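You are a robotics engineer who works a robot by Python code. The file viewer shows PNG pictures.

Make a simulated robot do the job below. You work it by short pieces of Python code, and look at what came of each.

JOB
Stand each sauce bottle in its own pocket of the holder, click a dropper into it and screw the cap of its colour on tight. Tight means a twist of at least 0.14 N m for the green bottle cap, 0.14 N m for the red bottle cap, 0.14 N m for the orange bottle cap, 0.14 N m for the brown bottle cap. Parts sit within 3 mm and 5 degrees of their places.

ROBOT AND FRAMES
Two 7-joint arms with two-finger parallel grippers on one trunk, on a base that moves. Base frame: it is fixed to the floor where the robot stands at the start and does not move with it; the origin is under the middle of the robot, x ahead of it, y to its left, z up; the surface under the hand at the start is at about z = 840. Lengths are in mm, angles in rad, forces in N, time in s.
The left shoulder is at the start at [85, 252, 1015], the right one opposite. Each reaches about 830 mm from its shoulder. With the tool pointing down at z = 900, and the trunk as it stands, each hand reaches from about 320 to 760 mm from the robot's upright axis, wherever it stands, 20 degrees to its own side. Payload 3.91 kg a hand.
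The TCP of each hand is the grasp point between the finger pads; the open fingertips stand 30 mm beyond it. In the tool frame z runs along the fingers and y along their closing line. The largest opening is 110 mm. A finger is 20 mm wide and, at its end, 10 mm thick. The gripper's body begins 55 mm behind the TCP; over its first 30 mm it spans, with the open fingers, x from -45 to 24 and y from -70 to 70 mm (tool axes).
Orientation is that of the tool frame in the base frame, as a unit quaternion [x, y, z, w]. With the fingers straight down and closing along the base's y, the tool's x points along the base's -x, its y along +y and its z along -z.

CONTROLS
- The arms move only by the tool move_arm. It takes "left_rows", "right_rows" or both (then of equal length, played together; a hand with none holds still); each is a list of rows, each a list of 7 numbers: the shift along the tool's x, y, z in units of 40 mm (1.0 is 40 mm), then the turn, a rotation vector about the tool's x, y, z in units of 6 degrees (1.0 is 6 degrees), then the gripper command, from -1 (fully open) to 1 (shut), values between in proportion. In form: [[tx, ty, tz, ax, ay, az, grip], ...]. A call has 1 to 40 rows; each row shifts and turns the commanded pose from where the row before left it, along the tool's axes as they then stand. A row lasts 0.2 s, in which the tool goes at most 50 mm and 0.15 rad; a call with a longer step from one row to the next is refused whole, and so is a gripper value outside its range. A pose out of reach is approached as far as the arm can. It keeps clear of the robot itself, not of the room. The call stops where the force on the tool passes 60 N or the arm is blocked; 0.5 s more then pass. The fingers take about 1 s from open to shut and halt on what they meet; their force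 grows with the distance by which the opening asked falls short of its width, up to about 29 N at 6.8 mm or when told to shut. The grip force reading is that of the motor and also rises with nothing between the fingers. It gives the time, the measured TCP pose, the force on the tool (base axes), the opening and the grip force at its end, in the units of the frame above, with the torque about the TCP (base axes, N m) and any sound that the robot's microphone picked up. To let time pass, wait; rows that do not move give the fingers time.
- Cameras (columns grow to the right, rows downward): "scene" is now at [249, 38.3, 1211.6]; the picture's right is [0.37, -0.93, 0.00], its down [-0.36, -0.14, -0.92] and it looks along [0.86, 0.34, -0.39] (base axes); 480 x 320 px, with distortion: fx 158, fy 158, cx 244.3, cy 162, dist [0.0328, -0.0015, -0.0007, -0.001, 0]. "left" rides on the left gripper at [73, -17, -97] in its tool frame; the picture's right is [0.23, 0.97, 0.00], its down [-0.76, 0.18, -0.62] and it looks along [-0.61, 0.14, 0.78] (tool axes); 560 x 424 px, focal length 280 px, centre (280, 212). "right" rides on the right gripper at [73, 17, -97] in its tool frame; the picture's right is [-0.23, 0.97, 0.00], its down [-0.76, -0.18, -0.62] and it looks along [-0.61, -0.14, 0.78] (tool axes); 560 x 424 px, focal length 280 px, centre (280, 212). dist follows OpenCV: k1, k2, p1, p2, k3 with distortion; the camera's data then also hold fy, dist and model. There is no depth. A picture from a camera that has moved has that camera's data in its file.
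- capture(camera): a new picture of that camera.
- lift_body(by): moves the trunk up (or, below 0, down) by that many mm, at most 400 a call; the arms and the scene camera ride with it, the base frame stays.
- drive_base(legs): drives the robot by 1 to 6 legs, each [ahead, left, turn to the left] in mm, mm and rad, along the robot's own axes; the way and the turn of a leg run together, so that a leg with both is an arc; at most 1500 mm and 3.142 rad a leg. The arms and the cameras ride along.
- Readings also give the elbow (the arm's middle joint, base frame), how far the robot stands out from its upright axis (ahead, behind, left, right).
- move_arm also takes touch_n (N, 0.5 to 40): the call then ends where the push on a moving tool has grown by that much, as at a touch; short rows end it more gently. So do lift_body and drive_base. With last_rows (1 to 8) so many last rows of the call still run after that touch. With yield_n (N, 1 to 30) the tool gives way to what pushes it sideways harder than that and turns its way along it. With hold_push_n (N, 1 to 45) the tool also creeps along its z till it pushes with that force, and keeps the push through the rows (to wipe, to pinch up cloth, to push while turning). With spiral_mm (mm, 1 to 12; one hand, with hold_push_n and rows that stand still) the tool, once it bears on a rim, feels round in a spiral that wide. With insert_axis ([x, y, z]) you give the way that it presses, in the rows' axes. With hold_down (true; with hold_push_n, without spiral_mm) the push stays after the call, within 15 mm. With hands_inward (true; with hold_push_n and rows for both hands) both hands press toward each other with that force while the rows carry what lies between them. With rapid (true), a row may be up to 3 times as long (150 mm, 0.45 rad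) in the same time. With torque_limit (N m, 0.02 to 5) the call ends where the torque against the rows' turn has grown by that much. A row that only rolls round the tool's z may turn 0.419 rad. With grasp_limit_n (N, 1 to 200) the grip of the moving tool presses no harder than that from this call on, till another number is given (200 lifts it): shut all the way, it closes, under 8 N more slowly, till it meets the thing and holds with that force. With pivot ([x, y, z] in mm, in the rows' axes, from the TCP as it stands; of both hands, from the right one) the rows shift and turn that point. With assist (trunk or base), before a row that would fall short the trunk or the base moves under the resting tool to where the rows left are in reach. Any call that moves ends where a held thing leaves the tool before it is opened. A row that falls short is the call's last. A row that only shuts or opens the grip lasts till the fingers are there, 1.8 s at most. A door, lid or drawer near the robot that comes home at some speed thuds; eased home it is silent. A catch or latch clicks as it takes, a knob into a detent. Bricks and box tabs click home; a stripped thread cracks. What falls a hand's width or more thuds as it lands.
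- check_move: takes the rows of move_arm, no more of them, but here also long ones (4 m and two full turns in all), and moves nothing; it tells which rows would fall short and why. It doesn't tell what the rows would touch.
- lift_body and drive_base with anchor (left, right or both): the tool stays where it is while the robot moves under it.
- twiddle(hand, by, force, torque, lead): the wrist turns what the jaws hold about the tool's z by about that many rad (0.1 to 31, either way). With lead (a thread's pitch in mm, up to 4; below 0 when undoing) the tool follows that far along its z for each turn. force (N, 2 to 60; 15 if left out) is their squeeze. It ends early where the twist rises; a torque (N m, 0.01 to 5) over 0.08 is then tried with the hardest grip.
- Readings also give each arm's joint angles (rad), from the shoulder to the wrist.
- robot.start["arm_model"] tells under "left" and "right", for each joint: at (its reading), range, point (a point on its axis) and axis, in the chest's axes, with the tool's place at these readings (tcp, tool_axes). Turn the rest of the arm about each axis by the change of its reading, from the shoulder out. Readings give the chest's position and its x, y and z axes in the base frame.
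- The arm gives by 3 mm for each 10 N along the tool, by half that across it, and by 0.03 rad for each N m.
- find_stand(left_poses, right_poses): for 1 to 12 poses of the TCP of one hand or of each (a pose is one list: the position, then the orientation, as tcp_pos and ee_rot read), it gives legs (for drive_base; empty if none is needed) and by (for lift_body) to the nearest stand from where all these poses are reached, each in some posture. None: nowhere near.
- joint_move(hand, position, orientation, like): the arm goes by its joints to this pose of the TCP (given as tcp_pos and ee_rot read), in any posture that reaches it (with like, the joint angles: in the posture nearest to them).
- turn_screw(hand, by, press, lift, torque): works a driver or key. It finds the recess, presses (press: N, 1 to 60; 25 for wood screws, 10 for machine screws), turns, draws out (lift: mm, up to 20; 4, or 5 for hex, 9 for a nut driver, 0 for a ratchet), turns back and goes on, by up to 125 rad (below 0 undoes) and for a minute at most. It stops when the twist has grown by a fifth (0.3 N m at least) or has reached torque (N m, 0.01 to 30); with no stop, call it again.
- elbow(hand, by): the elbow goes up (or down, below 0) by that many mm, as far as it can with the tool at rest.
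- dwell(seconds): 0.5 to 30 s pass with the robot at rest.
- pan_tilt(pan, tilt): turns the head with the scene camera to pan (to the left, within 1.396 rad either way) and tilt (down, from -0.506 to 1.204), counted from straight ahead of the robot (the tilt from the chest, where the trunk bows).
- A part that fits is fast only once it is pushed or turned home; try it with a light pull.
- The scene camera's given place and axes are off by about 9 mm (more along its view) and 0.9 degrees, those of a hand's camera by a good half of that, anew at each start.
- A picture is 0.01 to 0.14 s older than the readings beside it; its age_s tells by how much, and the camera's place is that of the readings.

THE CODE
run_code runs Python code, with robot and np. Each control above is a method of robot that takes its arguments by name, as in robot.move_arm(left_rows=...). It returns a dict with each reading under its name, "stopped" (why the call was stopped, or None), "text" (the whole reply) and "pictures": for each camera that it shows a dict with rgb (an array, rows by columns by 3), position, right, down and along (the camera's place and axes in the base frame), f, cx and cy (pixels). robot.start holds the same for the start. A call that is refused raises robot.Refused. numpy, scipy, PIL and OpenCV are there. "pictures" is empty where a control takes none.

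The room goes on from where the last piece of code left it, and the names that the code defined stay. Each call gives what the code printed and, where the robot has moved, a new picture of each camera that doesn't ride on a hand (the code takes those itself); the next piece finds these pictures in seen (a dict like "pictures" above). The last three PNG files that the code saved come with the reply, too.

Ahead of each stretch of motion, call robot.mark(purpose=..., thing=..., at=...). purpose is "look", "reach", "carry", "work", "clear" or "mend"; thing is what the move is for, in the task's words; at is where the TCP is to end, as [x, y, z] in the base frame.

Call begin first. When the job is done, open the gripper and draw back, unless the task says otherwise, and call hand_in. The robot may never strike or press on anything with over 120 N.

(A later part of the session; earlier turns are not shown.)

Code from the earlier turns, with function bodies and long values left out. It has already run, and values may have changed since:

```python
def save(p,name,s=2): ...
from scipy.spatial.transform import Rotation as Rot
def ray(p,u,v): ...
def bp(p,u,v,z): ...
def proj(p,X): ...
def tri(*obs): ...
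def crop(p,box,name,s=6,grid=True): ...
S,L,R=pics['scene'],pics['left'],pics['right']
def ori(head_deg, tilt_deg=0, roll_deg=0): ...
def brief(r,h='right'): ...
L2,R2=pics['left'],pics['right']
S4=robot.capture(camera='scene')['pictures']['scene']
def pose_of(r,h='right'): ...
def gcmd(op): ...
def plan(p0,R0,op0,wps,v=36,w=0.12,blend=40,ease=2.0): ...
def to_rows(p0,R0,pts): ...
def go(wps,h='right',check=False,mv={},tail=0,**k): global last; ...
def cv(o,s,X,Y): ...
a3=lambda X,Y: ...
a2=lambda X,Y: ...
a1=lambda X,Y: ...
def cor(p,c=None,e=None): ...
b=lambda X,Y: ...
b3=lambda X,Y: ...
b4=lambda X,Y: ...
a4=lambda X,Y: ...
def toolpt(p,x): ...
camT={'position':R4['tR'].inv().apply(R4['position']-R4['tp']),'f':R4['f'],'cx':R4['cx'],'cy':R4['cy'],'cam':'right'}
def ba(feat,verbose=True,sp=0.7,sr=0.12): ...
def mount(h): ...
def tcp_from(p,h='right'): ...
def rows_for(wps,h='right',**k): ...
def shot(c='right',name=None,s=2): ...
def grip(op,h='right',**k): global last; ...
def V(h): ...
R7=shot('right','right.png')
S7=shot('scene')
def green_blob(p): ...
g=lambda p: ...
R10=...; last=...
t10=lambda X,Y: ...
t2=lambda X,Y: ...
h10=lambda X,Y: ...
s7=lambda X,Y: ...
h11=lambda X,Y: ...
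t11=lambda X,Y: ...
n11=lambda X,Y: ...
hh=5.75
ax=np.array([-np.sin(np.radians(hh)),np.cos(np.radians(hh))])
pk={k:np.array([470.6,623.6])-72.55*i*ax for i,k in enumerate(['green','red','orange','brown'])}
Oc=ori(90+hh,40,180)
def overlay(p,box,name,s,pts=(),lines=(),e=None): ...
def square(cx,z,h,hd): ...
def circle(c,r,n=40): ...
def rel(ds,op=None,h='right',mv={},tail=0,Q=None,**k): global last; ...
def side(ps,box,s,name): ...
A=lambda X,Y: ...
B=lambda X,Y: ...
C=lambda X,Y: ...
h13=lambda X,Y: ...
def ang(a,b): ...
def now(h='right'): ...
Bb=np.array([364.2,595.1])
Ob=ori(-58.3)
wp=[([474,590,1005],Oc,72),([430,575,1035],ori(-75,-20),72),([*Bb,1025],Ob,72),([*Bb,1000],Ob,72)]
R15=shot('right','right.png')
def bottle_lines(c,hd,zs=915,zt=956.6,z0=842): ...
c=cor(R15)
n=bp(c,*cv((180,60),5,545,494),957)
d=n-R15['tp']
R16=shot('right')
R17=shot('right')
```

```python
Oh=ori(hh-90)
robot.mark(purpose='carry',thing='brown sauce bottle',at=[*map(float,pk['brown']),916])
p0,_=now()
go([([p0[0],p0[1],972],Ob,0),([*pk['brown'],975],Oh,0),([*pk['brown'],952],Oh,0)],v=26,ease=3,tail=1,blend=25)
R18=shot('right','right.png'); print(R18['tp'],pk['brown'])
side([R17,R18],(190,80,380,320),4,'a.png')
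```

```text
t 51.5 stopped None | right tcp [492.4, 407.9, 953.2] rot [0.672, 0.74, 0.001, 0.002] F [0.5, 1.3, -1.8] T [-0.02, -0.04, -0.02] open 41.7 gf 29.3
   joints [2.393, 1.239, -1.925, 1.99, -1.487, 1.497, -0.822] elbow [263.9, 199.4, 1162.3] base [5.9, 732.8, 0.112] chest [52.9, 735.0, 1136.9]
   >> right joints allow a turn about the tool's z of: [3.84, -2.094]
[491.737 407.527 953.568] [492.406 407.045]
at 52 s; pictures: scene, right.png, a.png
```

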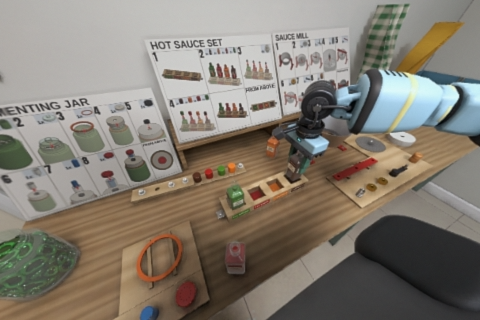

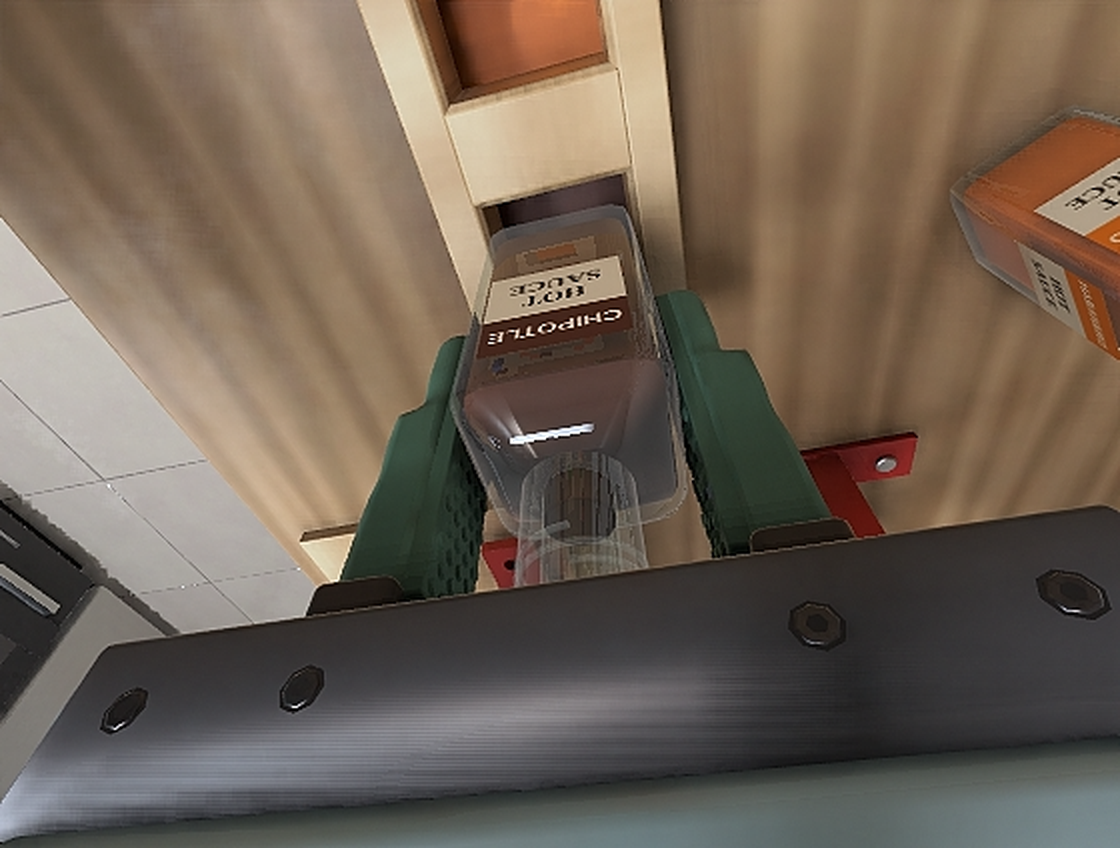

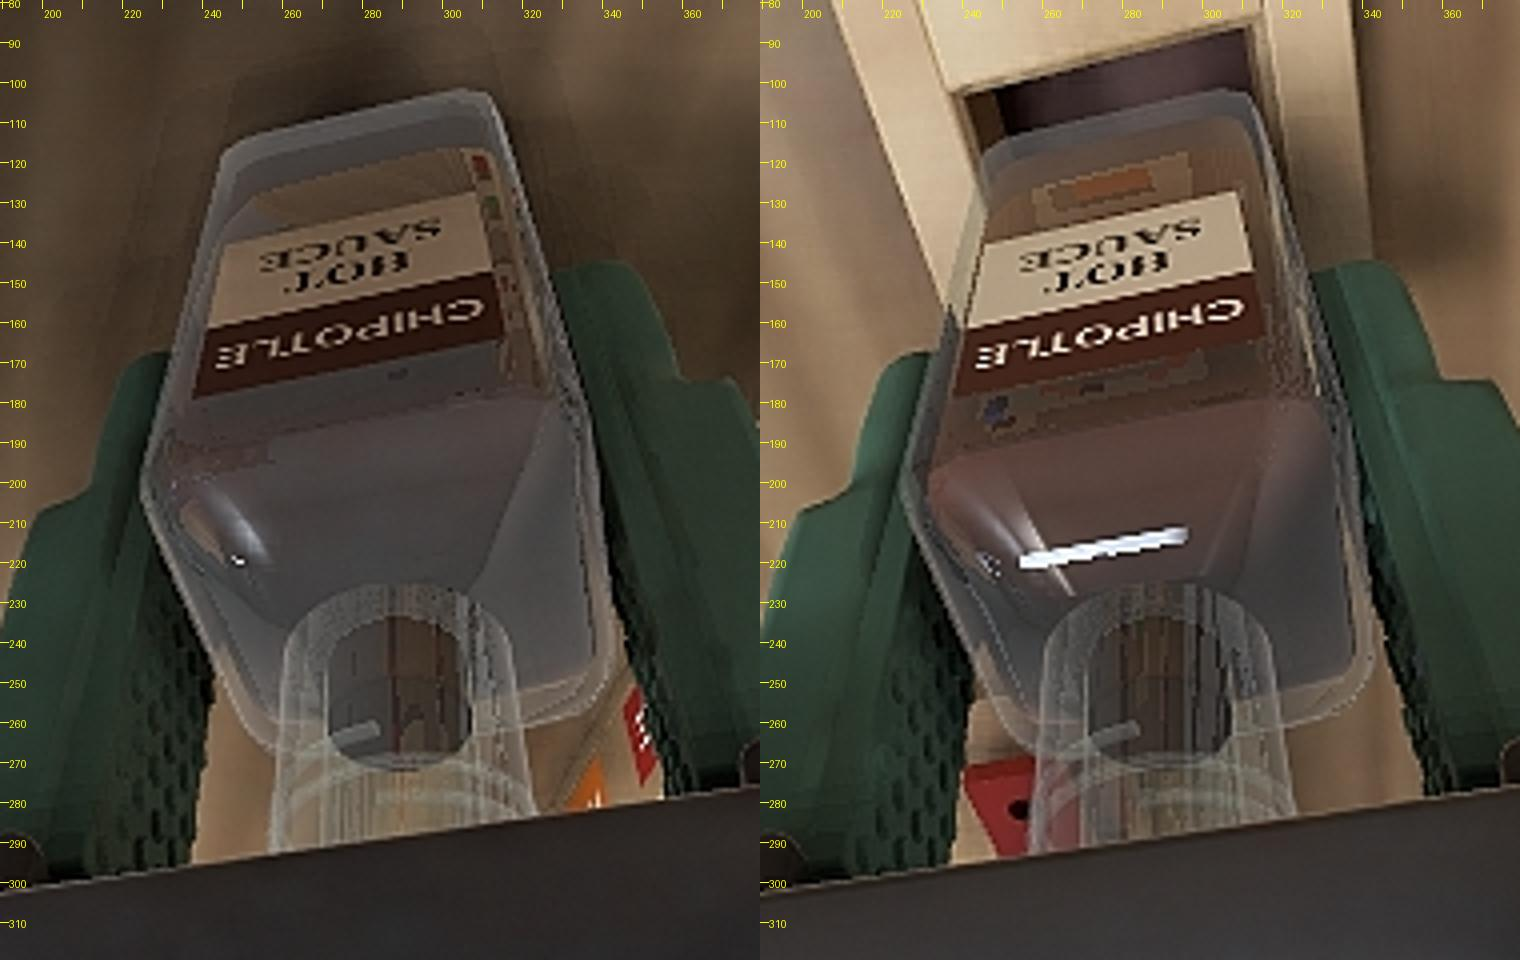

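```python
tp=R18['tp']
overlay(R18,(200,15,350,135),'a.png',8,[],[square(pk[k],873,23.6,hh) for k in ('brown','orange')]+[square(tp[:2],tp[2]-69.5,21,hh)])
```

```text
at 52 s; pictures: a.png
```

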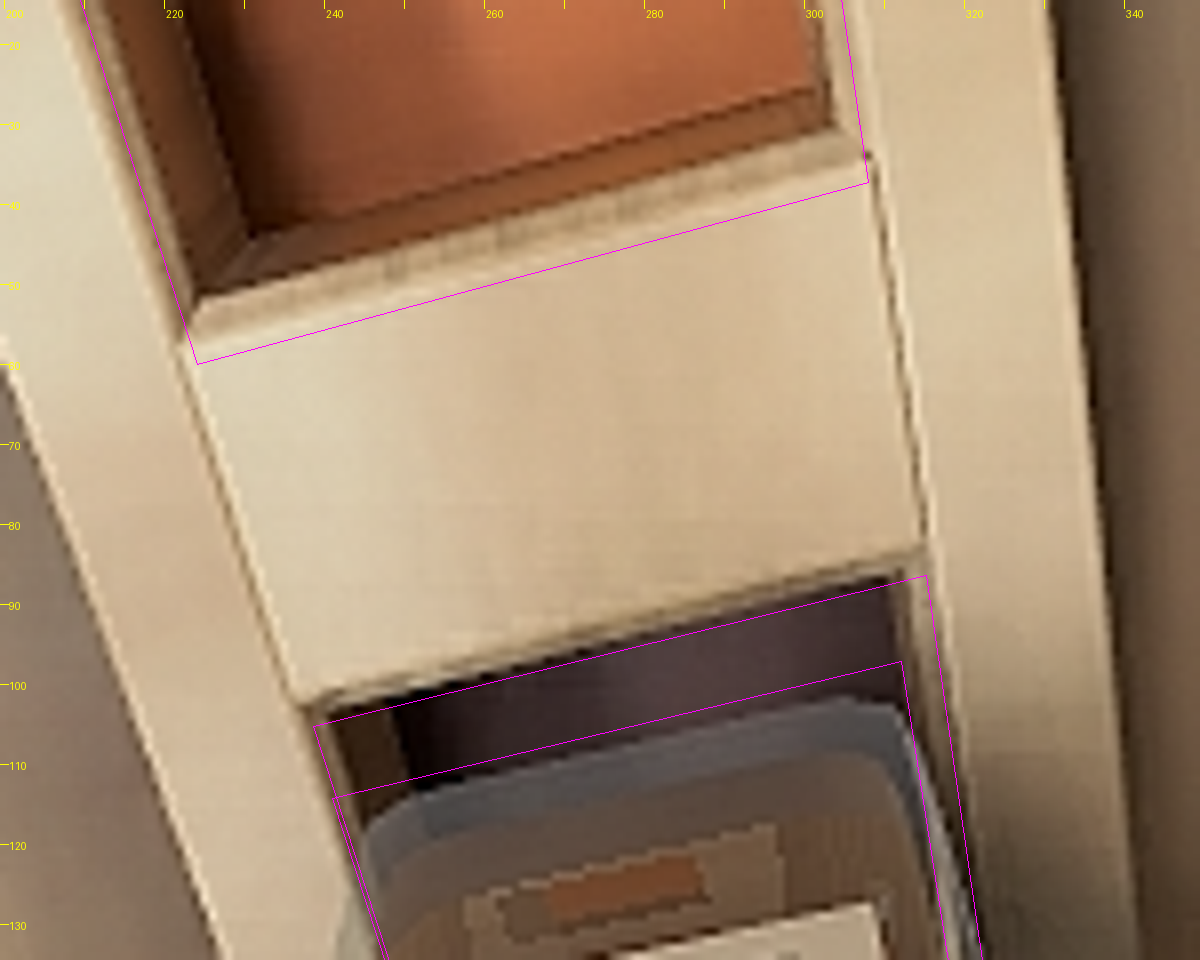

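```python
c=cor(R18); X2=np.array([ax[0],ax[1],0]); Y2=np.array([ax[1],-ax[0],0])
uv=lambda X:np.array([(X-tp)@X2,(X-tp)@Y2]).round(2)
l=lambda X,Y:cv((190,80),4,X-760,Y)
for q,dz in [((985,245),-34),((1237,191),-34),((1252,270),-12.1),((966,330),-12.1)]: print('label',uv(bp(c,*l(*q),tp[2]+dz)))
a=lambda X,Y:cv((200,15),8,X,Y)
for q in [(297,702),(927,546),(180,343),(872,155)]: print('pocket',uv(bp(c,*a(*q),873)))
for q in [(420,793),(840,697)]: print('foot',uv(bp(c,*a(*q),tp[2]-69.5)),uv(bp(c,*a(*q),tp[2]-67.5)))
```

```text
label [ 19.47 -15.26]
label [19.11 15.64]
label [19.74 15.4 ]
label [ 19.93 -15.16]
pocket [ 25.09 -23.64]
pocket [25.09 24.57]
pocket [ 49.96 -23.68]
pocket [49.9  24.68]
foot [ 19.9  -14.65] [ 20.55 -14.3 ]
foot [19.58 16.34] [20.24 16.31]
at 52 s; pictures: none, as the robot has not moved
```

```python
d=2.2*X2+0.2*Y2
rel([d+[0,0,-5],d+[0,0,-42]],v=4,ease=1,blend=2,mv=dict(touch_n=7))
R19=shot('right','right.png'); print(R19['tp'])
crop(R18,(465,45,560,185),'a.png',7)
```

```text
t 54.4 stopped stopped in row 12 (right hand): the force on the tool changed by as much as was asked; the commanded pose now lies on the row's line, as far along as the tool got | right tcp [493.0, 410.0, 917.3] rot [0.673, 0.74, 0.001, 0.002] F [-0.4, -0.1, -1.7] T [0.02, -0.05, 0.02] open 41.7 gf 29.1
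   joints [2.311, 1.229, -1.941, 1.986, -1.546, 1.419, -0.812] elbow [271.0, 200.2, 1153.1] base [5.9, 732.8, 0.112] chest [52.8, 735.0, 1136.9]
   >> right joints allow a turn about the tool's z of: [3.665, -2.094]
   >> stopped in row 12 (right hand): the force on the tool changed by as much as was asked; the commanded pose now lies on the row's line, as far along as the tool got
[492.874 410.003 918.383]
at 54 s; pictures: scene, right.png, a.png
```

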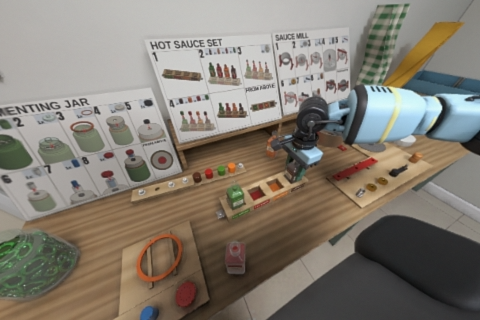

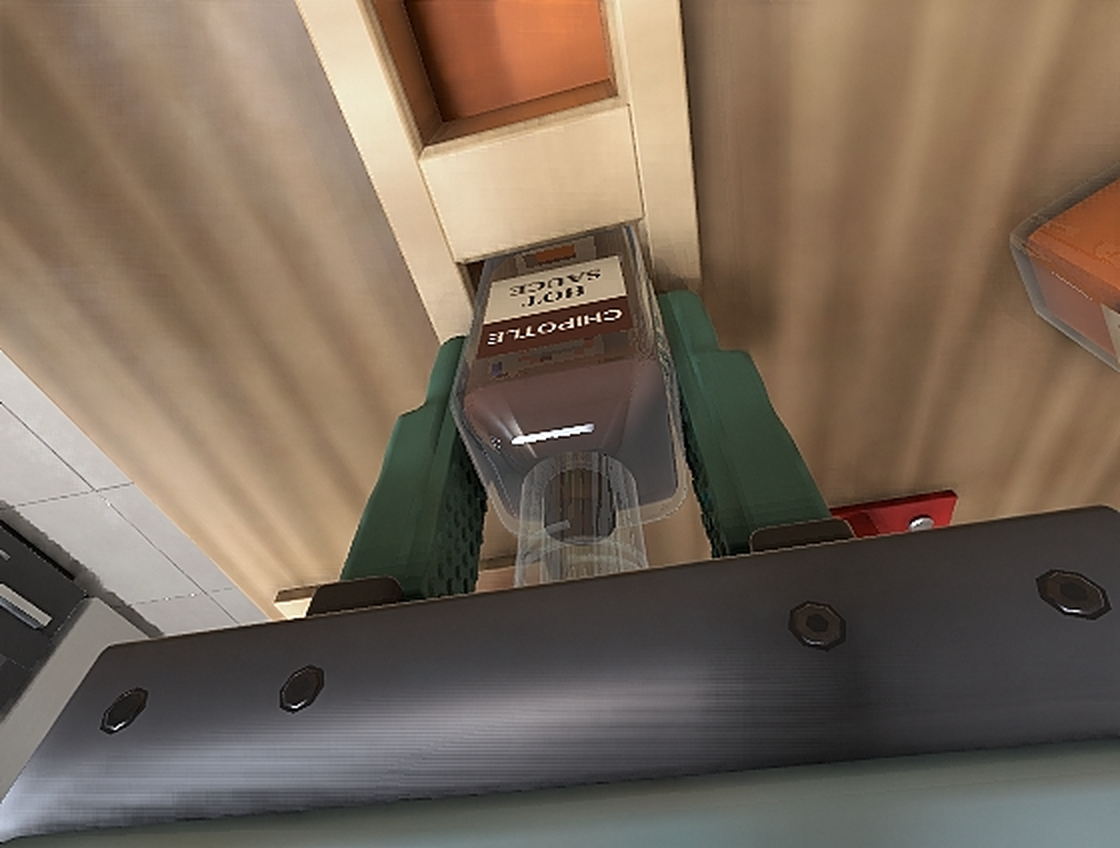

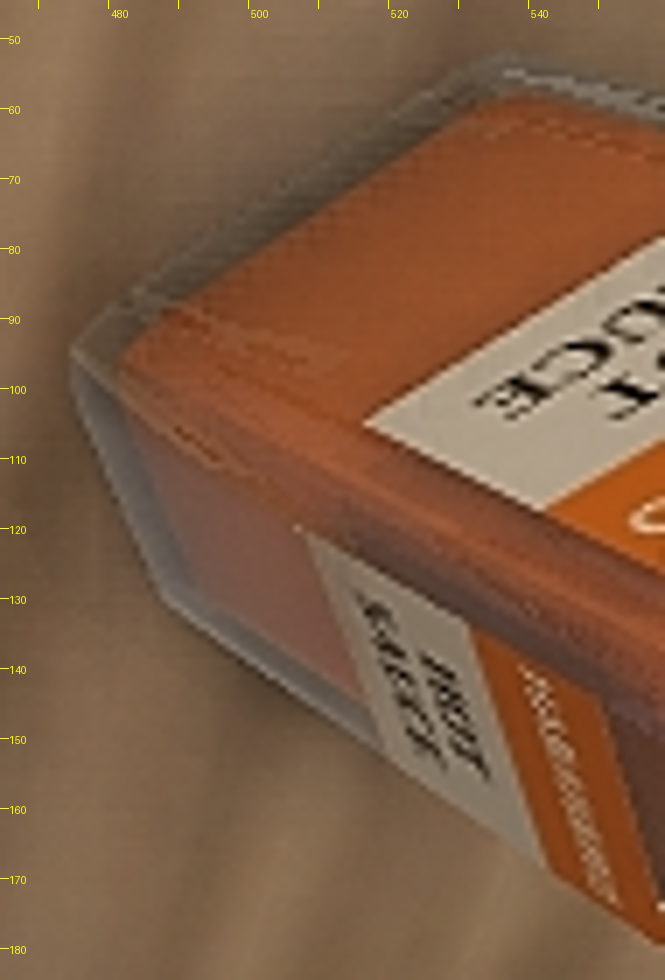

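```python
c=cor(R18); o=lambda X,Y:cv((465,45),7,X,Y)
for z in (877.5,880,883):
    q=[bp(c,*o(*x),z) for x in [(362,424),(665,236),(300,527),(385,752)]]; print(z,np.round(q,1).tolist(),ang(q[0],q[1]),ang(q[2],q[3]))
q=[bp(c,*o(*x),843) for x in [(90,325),(470,68),(75,400),(155,590)]]; print(np.round(q,1).tolist(),ang(q[0],q[1]),ang(q[2],q[3]))
c2=cor(R2); print('orange top',[bp(c2,341.5,113.5,z).round(1) for z in (957,962,968)],[bp(c2,340,108.7,z).round(1) for z in (938,944,950)])
cT=cor(camT)
for u,v in [(52,324),(555,252),(0,420)]:
    o_,d_=ray(cT,u,v); print('body edge',o_+d_*(-55-o_[2])/d_[2])
crop(R2,(200,110,420,200),'a.png',6); crop(R7,(420,0,560,270),'b.png',4)
```

```text
877.5 [[631.8, 407.9, 877.5], [650.2, 420.5, 877.5], [629.9, 399.1, 877.5], [646.2, 375.0, 877.5]] 34.388376630356746 -55.92769374783112
880 [[629.8, 409.0, 880.0], [647.9, 421.4, 880.0], [627.9, 400.3, 880.0], [644.0, 376.5, 880.0]] 34.38837663035677 -55.92769374783114
883 [[627.4, 410.3, 883.0], [645.2, 422.4, 883.0], [625.6, 401.8, 883.0], [641.4, 378.4, 883.0]] 34.388376630356575 -55.92769374783118
[[628.1, 406.8, 843.0], [656.0, 425.9, 843.0], [628.9, 399.4, 843.0], [643.7, 377.1, 843.0]] 34.44983404545622 -56.34436889687193
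orange top [array([655. , 397.8, 957. ]), array([653.1, 396.9, 962. ]), array([650.8, 395.9, 968. ])] [array([654.5, 398.7, 938. ]), array([652.3, 397.7, 944. ]), array([650.1, 396.7, 950. ])]
body edge [ 19.337 -59.506 -55.   ]
body edge [ 20.032  58.057 -55.   ]
body edge [ -44.405 -139.485  -55.   ]
at 54 s; pictures: a.png, b.png
```

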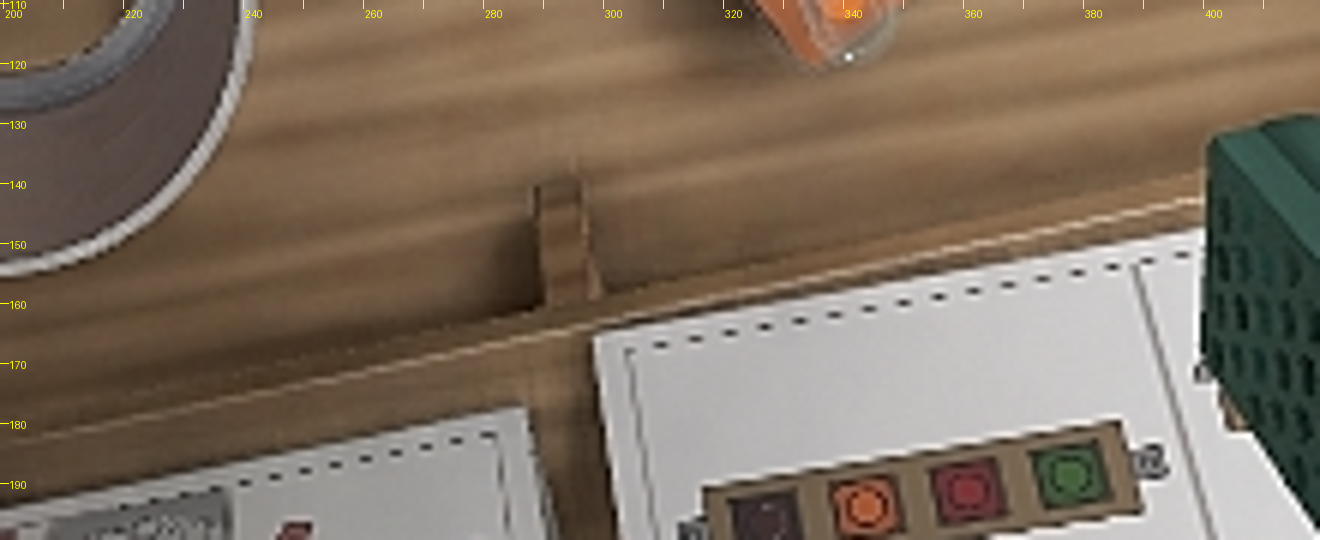

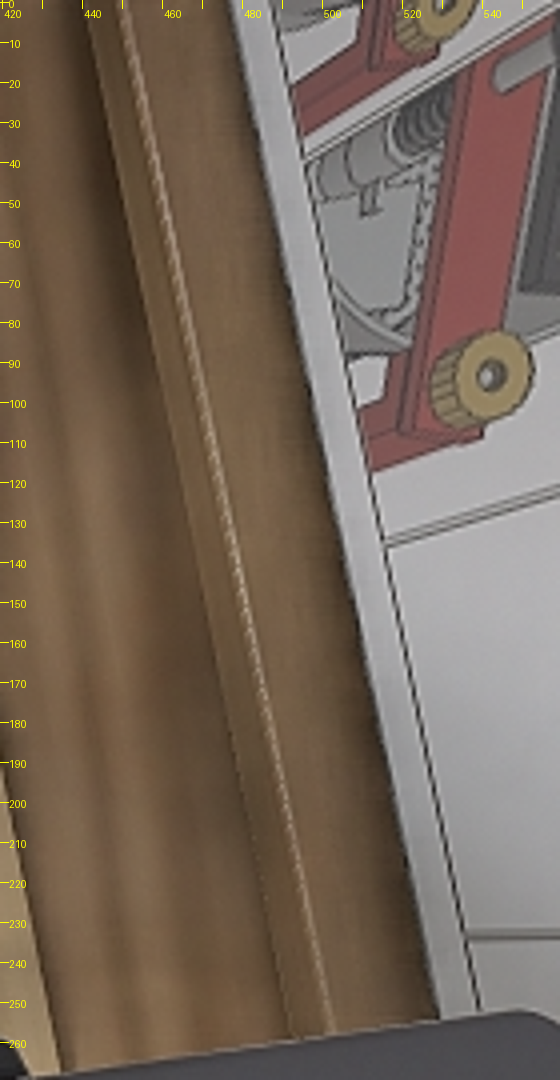

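```python
c7=cor(R7); s2=lambda X,Y:cv((200,110),6,X,Y); s7b=lambda X,Y:cv((420,0),4,X,Y)
for z in (955,962,970):
    print(z,'R2',[bp(c2,*s2(*q),z).round(0).tolist() for q in [(0,443),(600,320),(1195,200)]],'R7',[bp(c7,*s7b(*q),z).round(0).tolist() for q in [(125,5),(333,1030)]])
    print('  sheet',[bp(c2,*s2(*q),z+5).round(0).tolist() for q in [(594,337),(1195,229)]])
c10=cor(R10); print('foot',bp(c2,*s2(560,175),842))
print('sheet top-left',tri((S,444/3,260/3),(S4,85,37)),'top right',tri((S4,240,39),(S7,92,48)))
```

```text
955 R2 [[748.0, 150.0, 955.0], [730.0, 329.0, 955.0], [715.0, 489.0, 955.0]] R7 [[745.0, 188.0, 955.0], [768.0, -43.0, 955.0]]
  sheet [[733.0, 327.0, 960.0], [721.0, 488.0, 960.0]]
962 R2 [[744.0, 153.0, 962.0], [726.0, 329.0, 962.0], [711.0, 486.0, 962.0]] R7 [[742.0, 184.0, 962.0], [764.0, -41.0, 962.0]]
  sheet [[729.0, 327.0, 967.0], [717.0, 486.0, 967.0]]
970 R2 [[739.0, 156.0, 970.0], [722.0, 329.0, 970.0], [707.0, 483.0, 970.0]] R7 [[738.0, 178.0, 970.0], [760.0, -40.0, 970.0]]
  sheet [[724.0, 327.0, 975.0], [713.0, 482.0, 975.0]]
foot [737.005 321.186 842.   ]
sheet top-left (array([ 821.245,  722.015, 1237.107]), [2.2, 2.2]) top right (array([ 784.449,  322.382, 1247.709]), [1.0, 1.0])
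at 54 s; pictures: none, as the robot has not moved
```

```python
Bo=np.array([651.5,397.4]); ho=34.3; Oo=ori(ho-90,18); fo=np.array([np.cos(np.radians(ho-90)),np.sin(np.radians(ho-90))])
To=Bo-4*fo; p0,_=now()
wp=[([p0[0],p0[1],1020],Oh,66),([*(To-[6,-3]),1035],Oo,70),([*(To-[2,-1]),1005],Oo,70)]
go(wp+[([*To,917],Oo,60)],check=True)
robot.mark(purpose='clear',thing='brown sauce bottle',at=[float(p0[0]),float(p0[1]),1020])
grip(60)
robot.mark(purpose='reach',thing='orange sauce bottle',at=[*map(float,To),917])
go(wp,v=30,tail=1,blend=25)
R20=shot('right','right.png'); print(R20['tp'])
overlay(R20,(180,40,400,260),'a.png',5,[],bottle_lines(Bo,ho,919,965))
```

```text
14 rows: every row is in reach
t 55.4 stopped None | right tcp [493.0, 410.0, 917.3] rot [0.673, 0.74, 0.001, 0.002] F [-0.9, 0.6, 1.5] T [0.01, 0.0, -0.01] open 59.7 gf 0.0
   joints [2.309, 1.229, -1.941, 1.986, -1.546, 1.419, -0.812] elbow [271.0, 200.2, 1153.1] base [5.9, 732.8, 0.112] chest [52.8, 735.1, 1136.9]
   >> right joints allow a turn about the tool's z of: [3.665, -2.094]
t 58.2 stopped None | right tcp [646.1, 400.8, 1003.0] rot [0.461, 0.874, -0.074, 0.137] F [0.0, 0.2, 0.2] T [0.01, -0.01, -0.01] open 70.0 gf 0.0
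   joints [2.365, 0.857, -1.89, 1.45, -1.67, 1.546, -1.489] elbow [356.1, 284.3, 1193.7] base [5.9, 732.8, 0.112] chest [54.1, 736.8, 1138.3]
   >> right joints allow a turn about the tool's z of: [4.538, -1.396]
[ 647.287  403.249 1003.665]
at 58 s; pictures: scene, right.png, a.png
```

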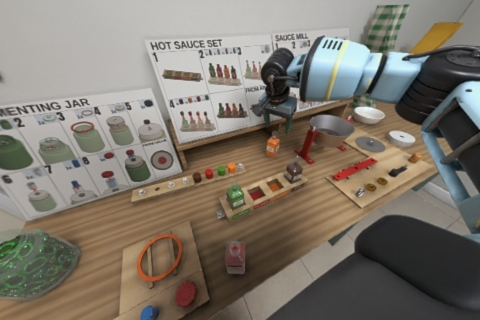

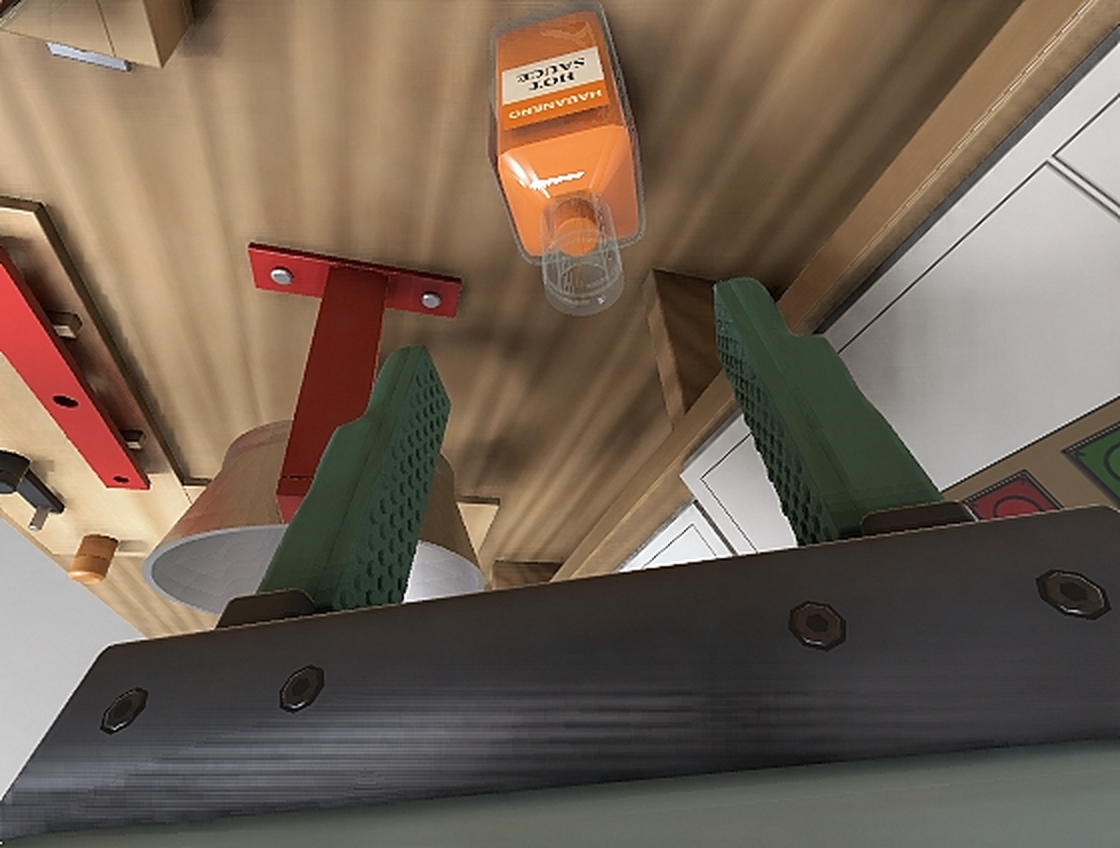

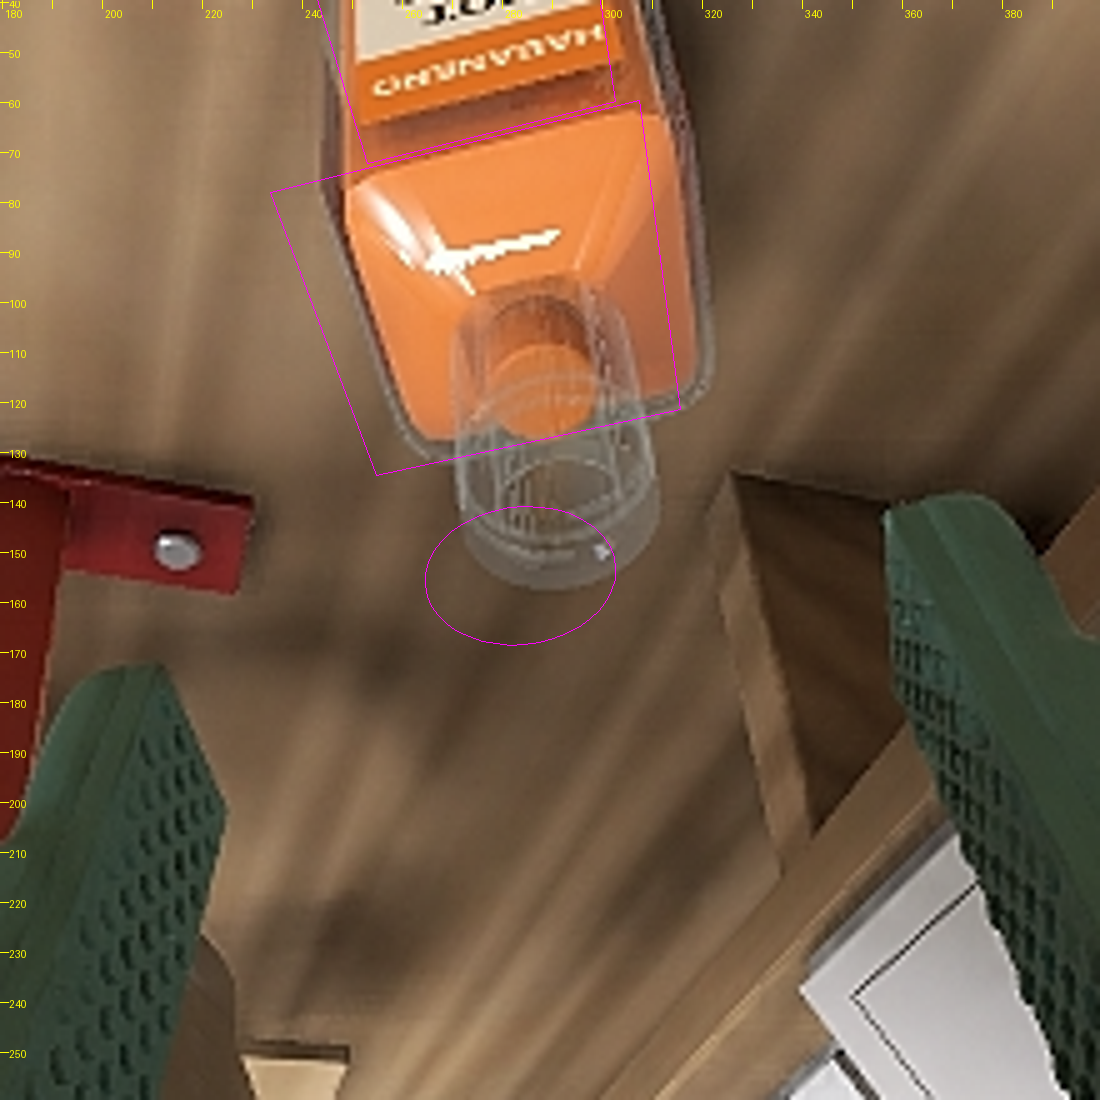

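```python
c=cor(R20); q20=lambda X,Y:cv((180,40),5,X,Y)
print('neck',tri((c,*q20(559,520)),(c2,341.5,113.5)),'liq',tri((c,*q20(540,390)),(c2,340,108.7)))
n=bp(c,*q20(559,520),957); print(n)
for z in (877.5,): print([bp(c,*x,z).round(1) for x in [(250.7,36),(298,23)]])
sc,_=tri((c,*q20(802,988)),(c2,*s2(594,337))); print('sheet corner',sc,_)
print('sheet edge',[bp(c,u/2,v/2,sc[2]).round(1) for u,v in [(820,333),(1120,32)]],'shelf edge',[bp(c,u/2,v/2,sc[2]-5).round(1) for u,v in [(1108,0),(1000,110)]])
To=n[:2]-4*fo
for pt in ([-45,62,-55],[-45,62,-85],[-45,70,-55],[24,70,-55],[0,70,-55]): print(pt,(np.array([*To,911])+Oo.apply(pt)).round(1))
```

```text
neck (array([656.167, 398.18 , 954.985]), [0.4, 0.4]) liq (array([655.619, 399.291, 934.779]), [0.0, 0.0])
[655.649 399.735 957.   ]
[array([630.7, 409.6, 877.5]), array([655.9, 427. , 877.5])]
sheet corner [730.382 326.847 964.834] [0.6, 0.6]
sheet edge [array([724.4, 412.1, 964.8]), array([718.4, 491.1, 964.8])] shelf edge [array([715.7, 493.3, 959.8]), array([716.3, 473.3, 959.8])]
[-45, 62, -55] [719.2 416.7 977.2]
[-45, 62, -85] [ 713.9  424.3 1005.7]
[-45, 70, -55] [725.8 421.2 977.2]
[24, 70, -55] [688.8 475.4 955.9]
[0, 70, -55] [701.6 456.5 963.3]
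at 58 s; pictures: none, as the robot has not moved
```

```python
Bo=np.array([655.6,400.0]); To=Bo-6.5*fo; d=np.r_[To,914]-R20['tp']; print(d)
robot.mark(purpose='reach',thing='orange sauce bottle',at=[*map(float,To),914])
r=rel([[d[0],d[1],-30],d],op=58,v=10,ease=1,mv=dict(touch_n=5))
R21=shot('right'); print(R21['tp'])
if not r['stopped']:
    grip(0)
    R22=shot('right'); side([R21,R22],(190,40,380,300),4,'a.png')
```

```text
[  4.65    2.12  -89.665]
t 62.2 stopped None | right tcp [651.0, 403.7, 915.0] rot [0.461, 0.874, -0.073, 0.136] F [0.1, -0.6, 0.1] T [0.04, 0.0, 0.01] open 57.6 gf 0.0
   joints [2.204, 0.843, -1.916, 1.438, -1.751, 1.396, -1.433] elbow [364.2, 285.2, 1157.4] base [5.9, 732.8, 0.112] chest [54.2, 736.7, 1138.3]
   >> right joints allow a turn about the tool's z of: [4.363, -1.571]
[652.51 404.38 914.95]
t 63.2 stopped None | right tcp [651.1, 403.7, 915.1] rot [0.461, 0.874, -0.074, 0.137] F [0.4, -0.1, 0.3] T [0.0, 0.05, -0.02] open 41.9 gf 29.0
   joints [2.204, 0.843, -1.916, 1.436, -1.751, 1.396, -1.433] elbow [364.2, 285.2, 1157.4] base [5.9, 732.8, 0.112] chest [54.1, 736.7, 1138.3]
   >> right joints allow a turn about the tool's z of: [4.363, -1.571]
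at 63 s; pictures: scene, a.png
```

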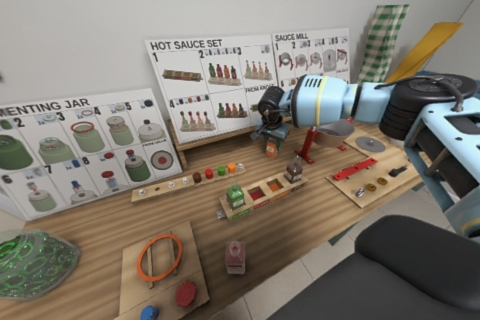

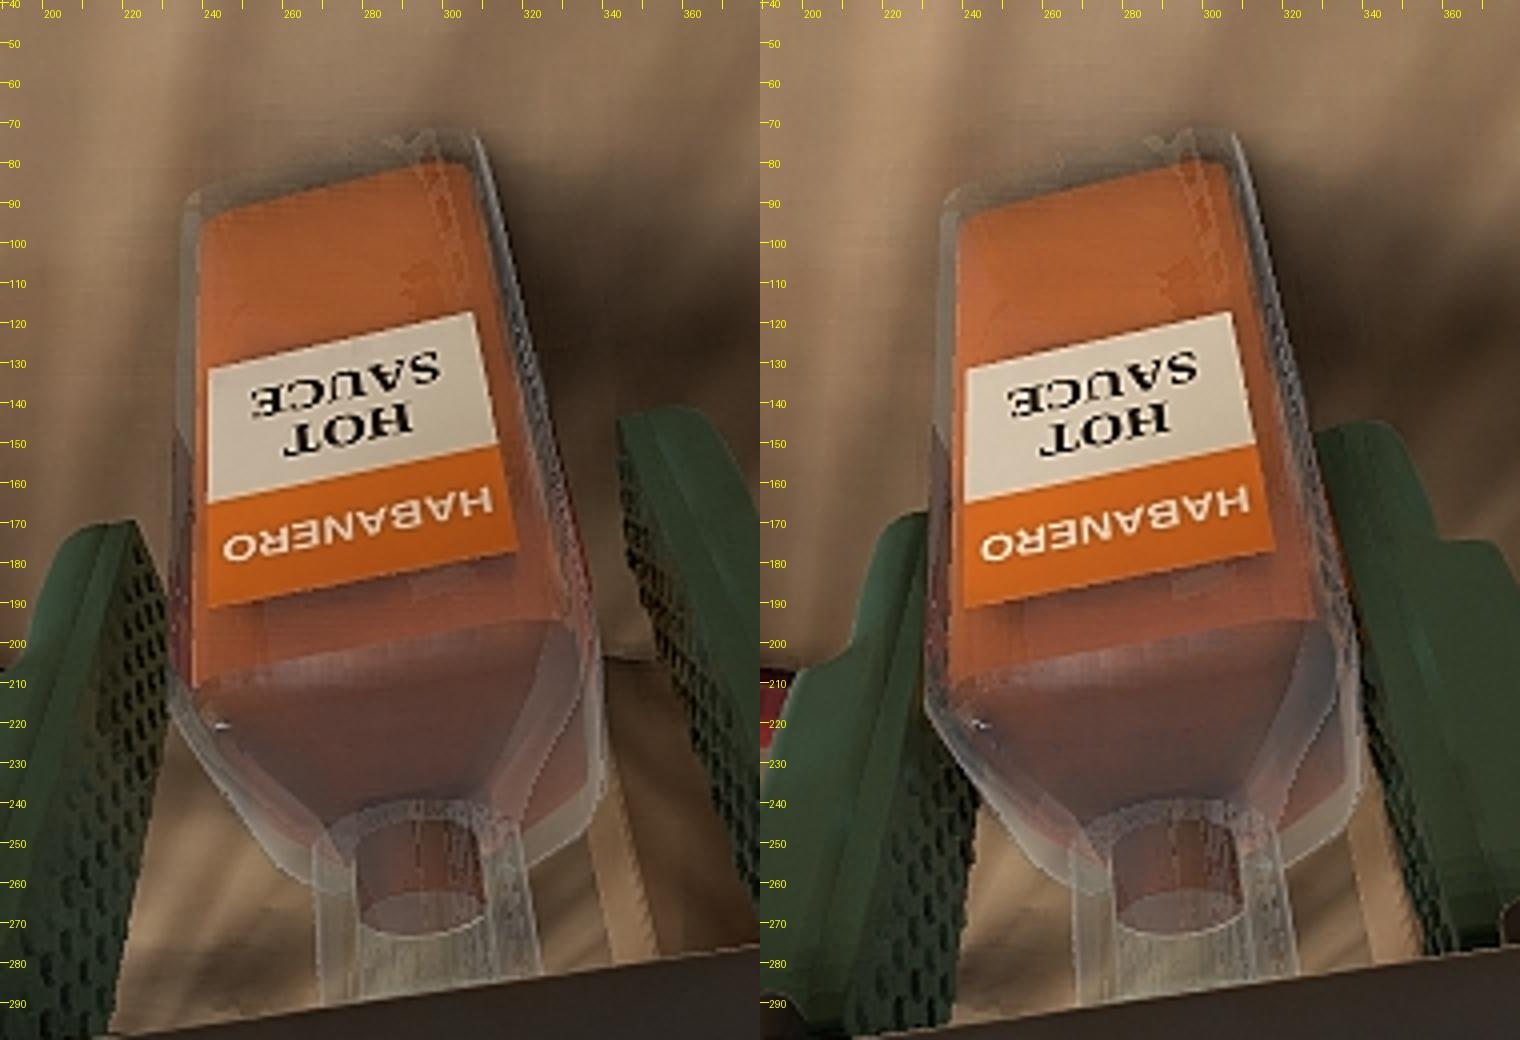

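```python
Oo2=ori(hh-90,18); T=pk['orange']+7*ax; p0,_=now()
robot.mark(purpose='carry',thing='orange sauce bottle',at=[*map(float,T),921])
go([([p0[0]-4,p0[1]+2,970],Oo,0),([575,488,980],ori(-78,18),0),([*T,980],Oo2,0),([*T,957],Oo2,0)],v=26,ease=3,tail=1,blend=25)
R23=shot('right','right.png'); tp=R23['tp']; print(tp,T)
overlay(R23,(190,0,360,200),'a.png',6,[],[square(pk[k],873,23.85,hh) for k in ('red','orange')]+[square(tp[:2]-7*ax,tp[2]-73,21,hh)])
```

```text
t 66.5 stopped None | right tcp [483.6, 486.1, 956.8] rot [0.662, 0.733, -0.106, 0.117] F [0.6, -0.4, -2.0] T [0.01, -0.02, 0.0] open 41.9 gf 29.7
   joints [2.318, 0.906, -1.894, 2.054, -1.604, 1.689, -0.442] elbow [350.0, 272.1, 1187.4] base [5.9, 732.8, 0.112] chest [52.7, 736.2, 1142.9]
   >> right joints allow a turn about the tool's z of: [3.316, -2.443]
[483.494 486.791 956.596] [484.436 486.195]
at 67 s; pictures: scene, right.png, a.png
```

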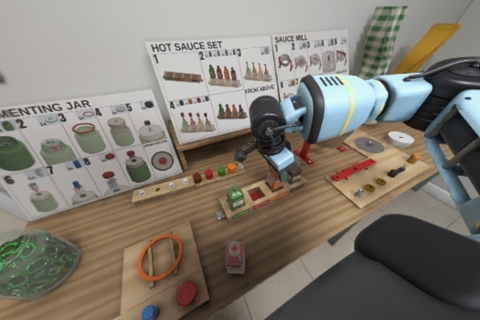

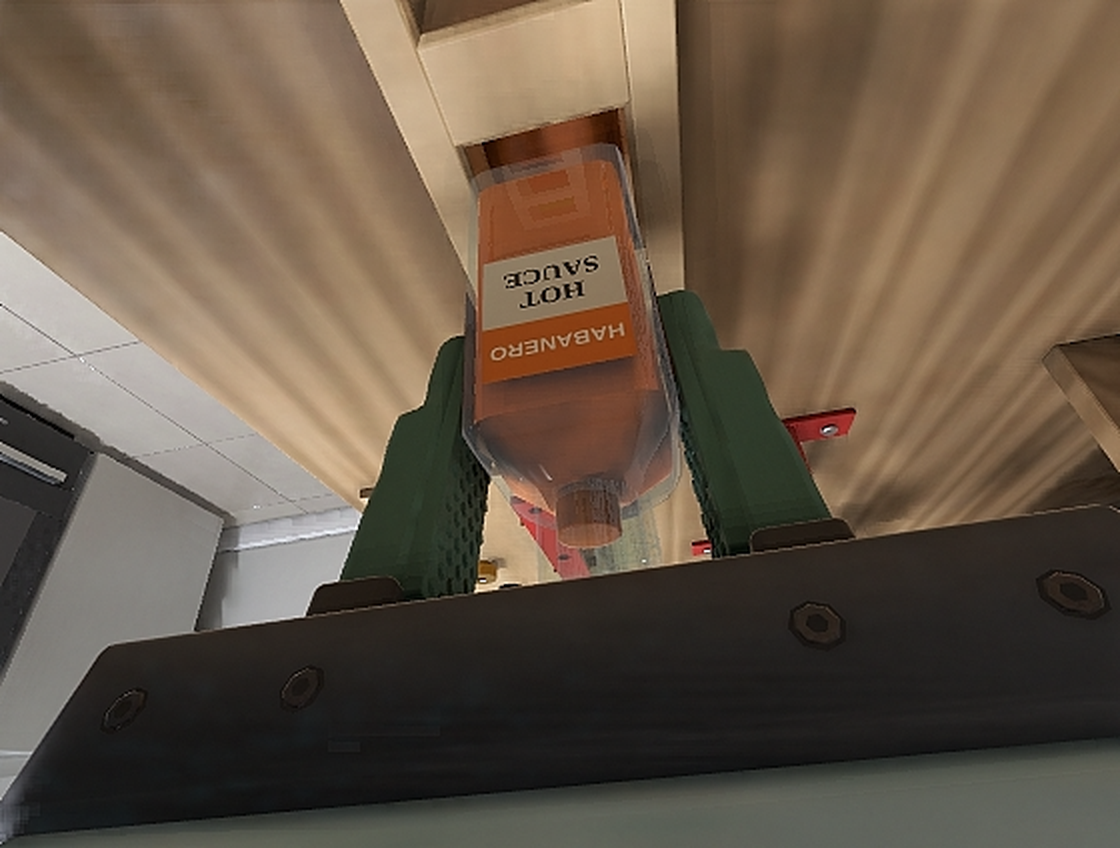

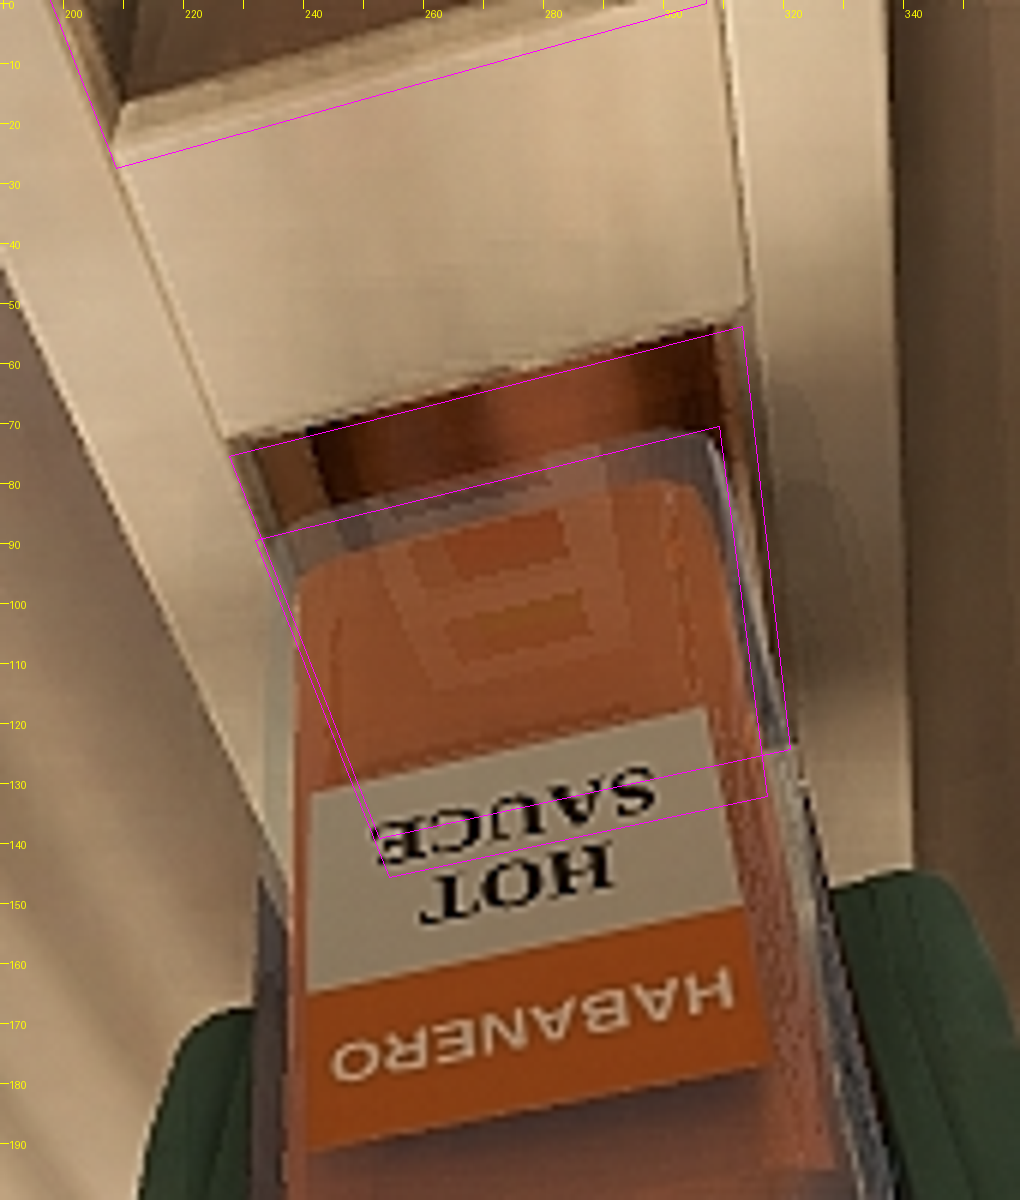

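```python
c=cor(R23); a=lambda X,Y:cv((190,0),6,X,Y)
for q,dz in [((311,793),-37.5),((706,707),-37.5),((743,906),-15.7),((307,995),-15.7)]: print('label',uv(bp(c,*a(*q),tp[2]+dz)))
for q in [(224,442),(748,305),(112,138)]: print('pocket',uv(bp(c,*a(*q),873)))
for q in [(310,515),(650,427)]: print('foot',uv(bp(c,*a(*q),tp[2]-73)),uv(bp(c,*a(*q),tp[2]-71)))
```

```text
label [ 14.34 -15.54]
label [14.16 15.38]
label [15.08 15.29]
label [ 15.14 -15.46]
pocket [ 17.62 -22.98]
pocket [17.91 25.38]
pocket [ 43.16 -22.41]
foot [ 15.14 -15.53] [ 16.34 -15.12]
foot [15.5  15.15] [16.69 15.13]
at 67 s; pictures: none, as the robot has not moved
```

```python
d=-0.5*X2+1.3*Y2
rel([d+[0,0,-5],d+[0,0,-42]],v=4,ease=1,blend=2,mv=dict(touch_n=7))
R24=shot('right','right.png'); print(R24['tp'])
S9=shot('scene'); crop(S9,(205,120,315,230),'b.png',9)
```

```text
t 68.1 stopped stopped in row 5 (right hand): the force on the tool changed by as much as was asked; the commanded pose now lies on the row's line, as far along as the tool got | right tcp [485.8, 486.1, 945.6] rot [0.662, 0.733, -0.106, 0.117] F [0.7, 0.2, -2.8] T [-0.02, 0.01, -0.02] open 41.9 gf 28.6
   joints [2.293, 0.901, -1.901, 2.044, -1.628, 1.672, -0.443] elbow [349.9, 270.3, 1181.6] base [5.9, 732.8, 0.112] chest [52.7, 736.3, 1142.9]
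   >> right joints allow a turn about the tool's z of: [3.316, -2.443]
   >> stopped in row 5 (right hand): the force on the tool changed by as much as was asked; the commanded pose now lies on the row's line, as far along as the tool got
[487.451 486.743 945.651]
at 68 s; pictures: scene, right.png, b.png
```

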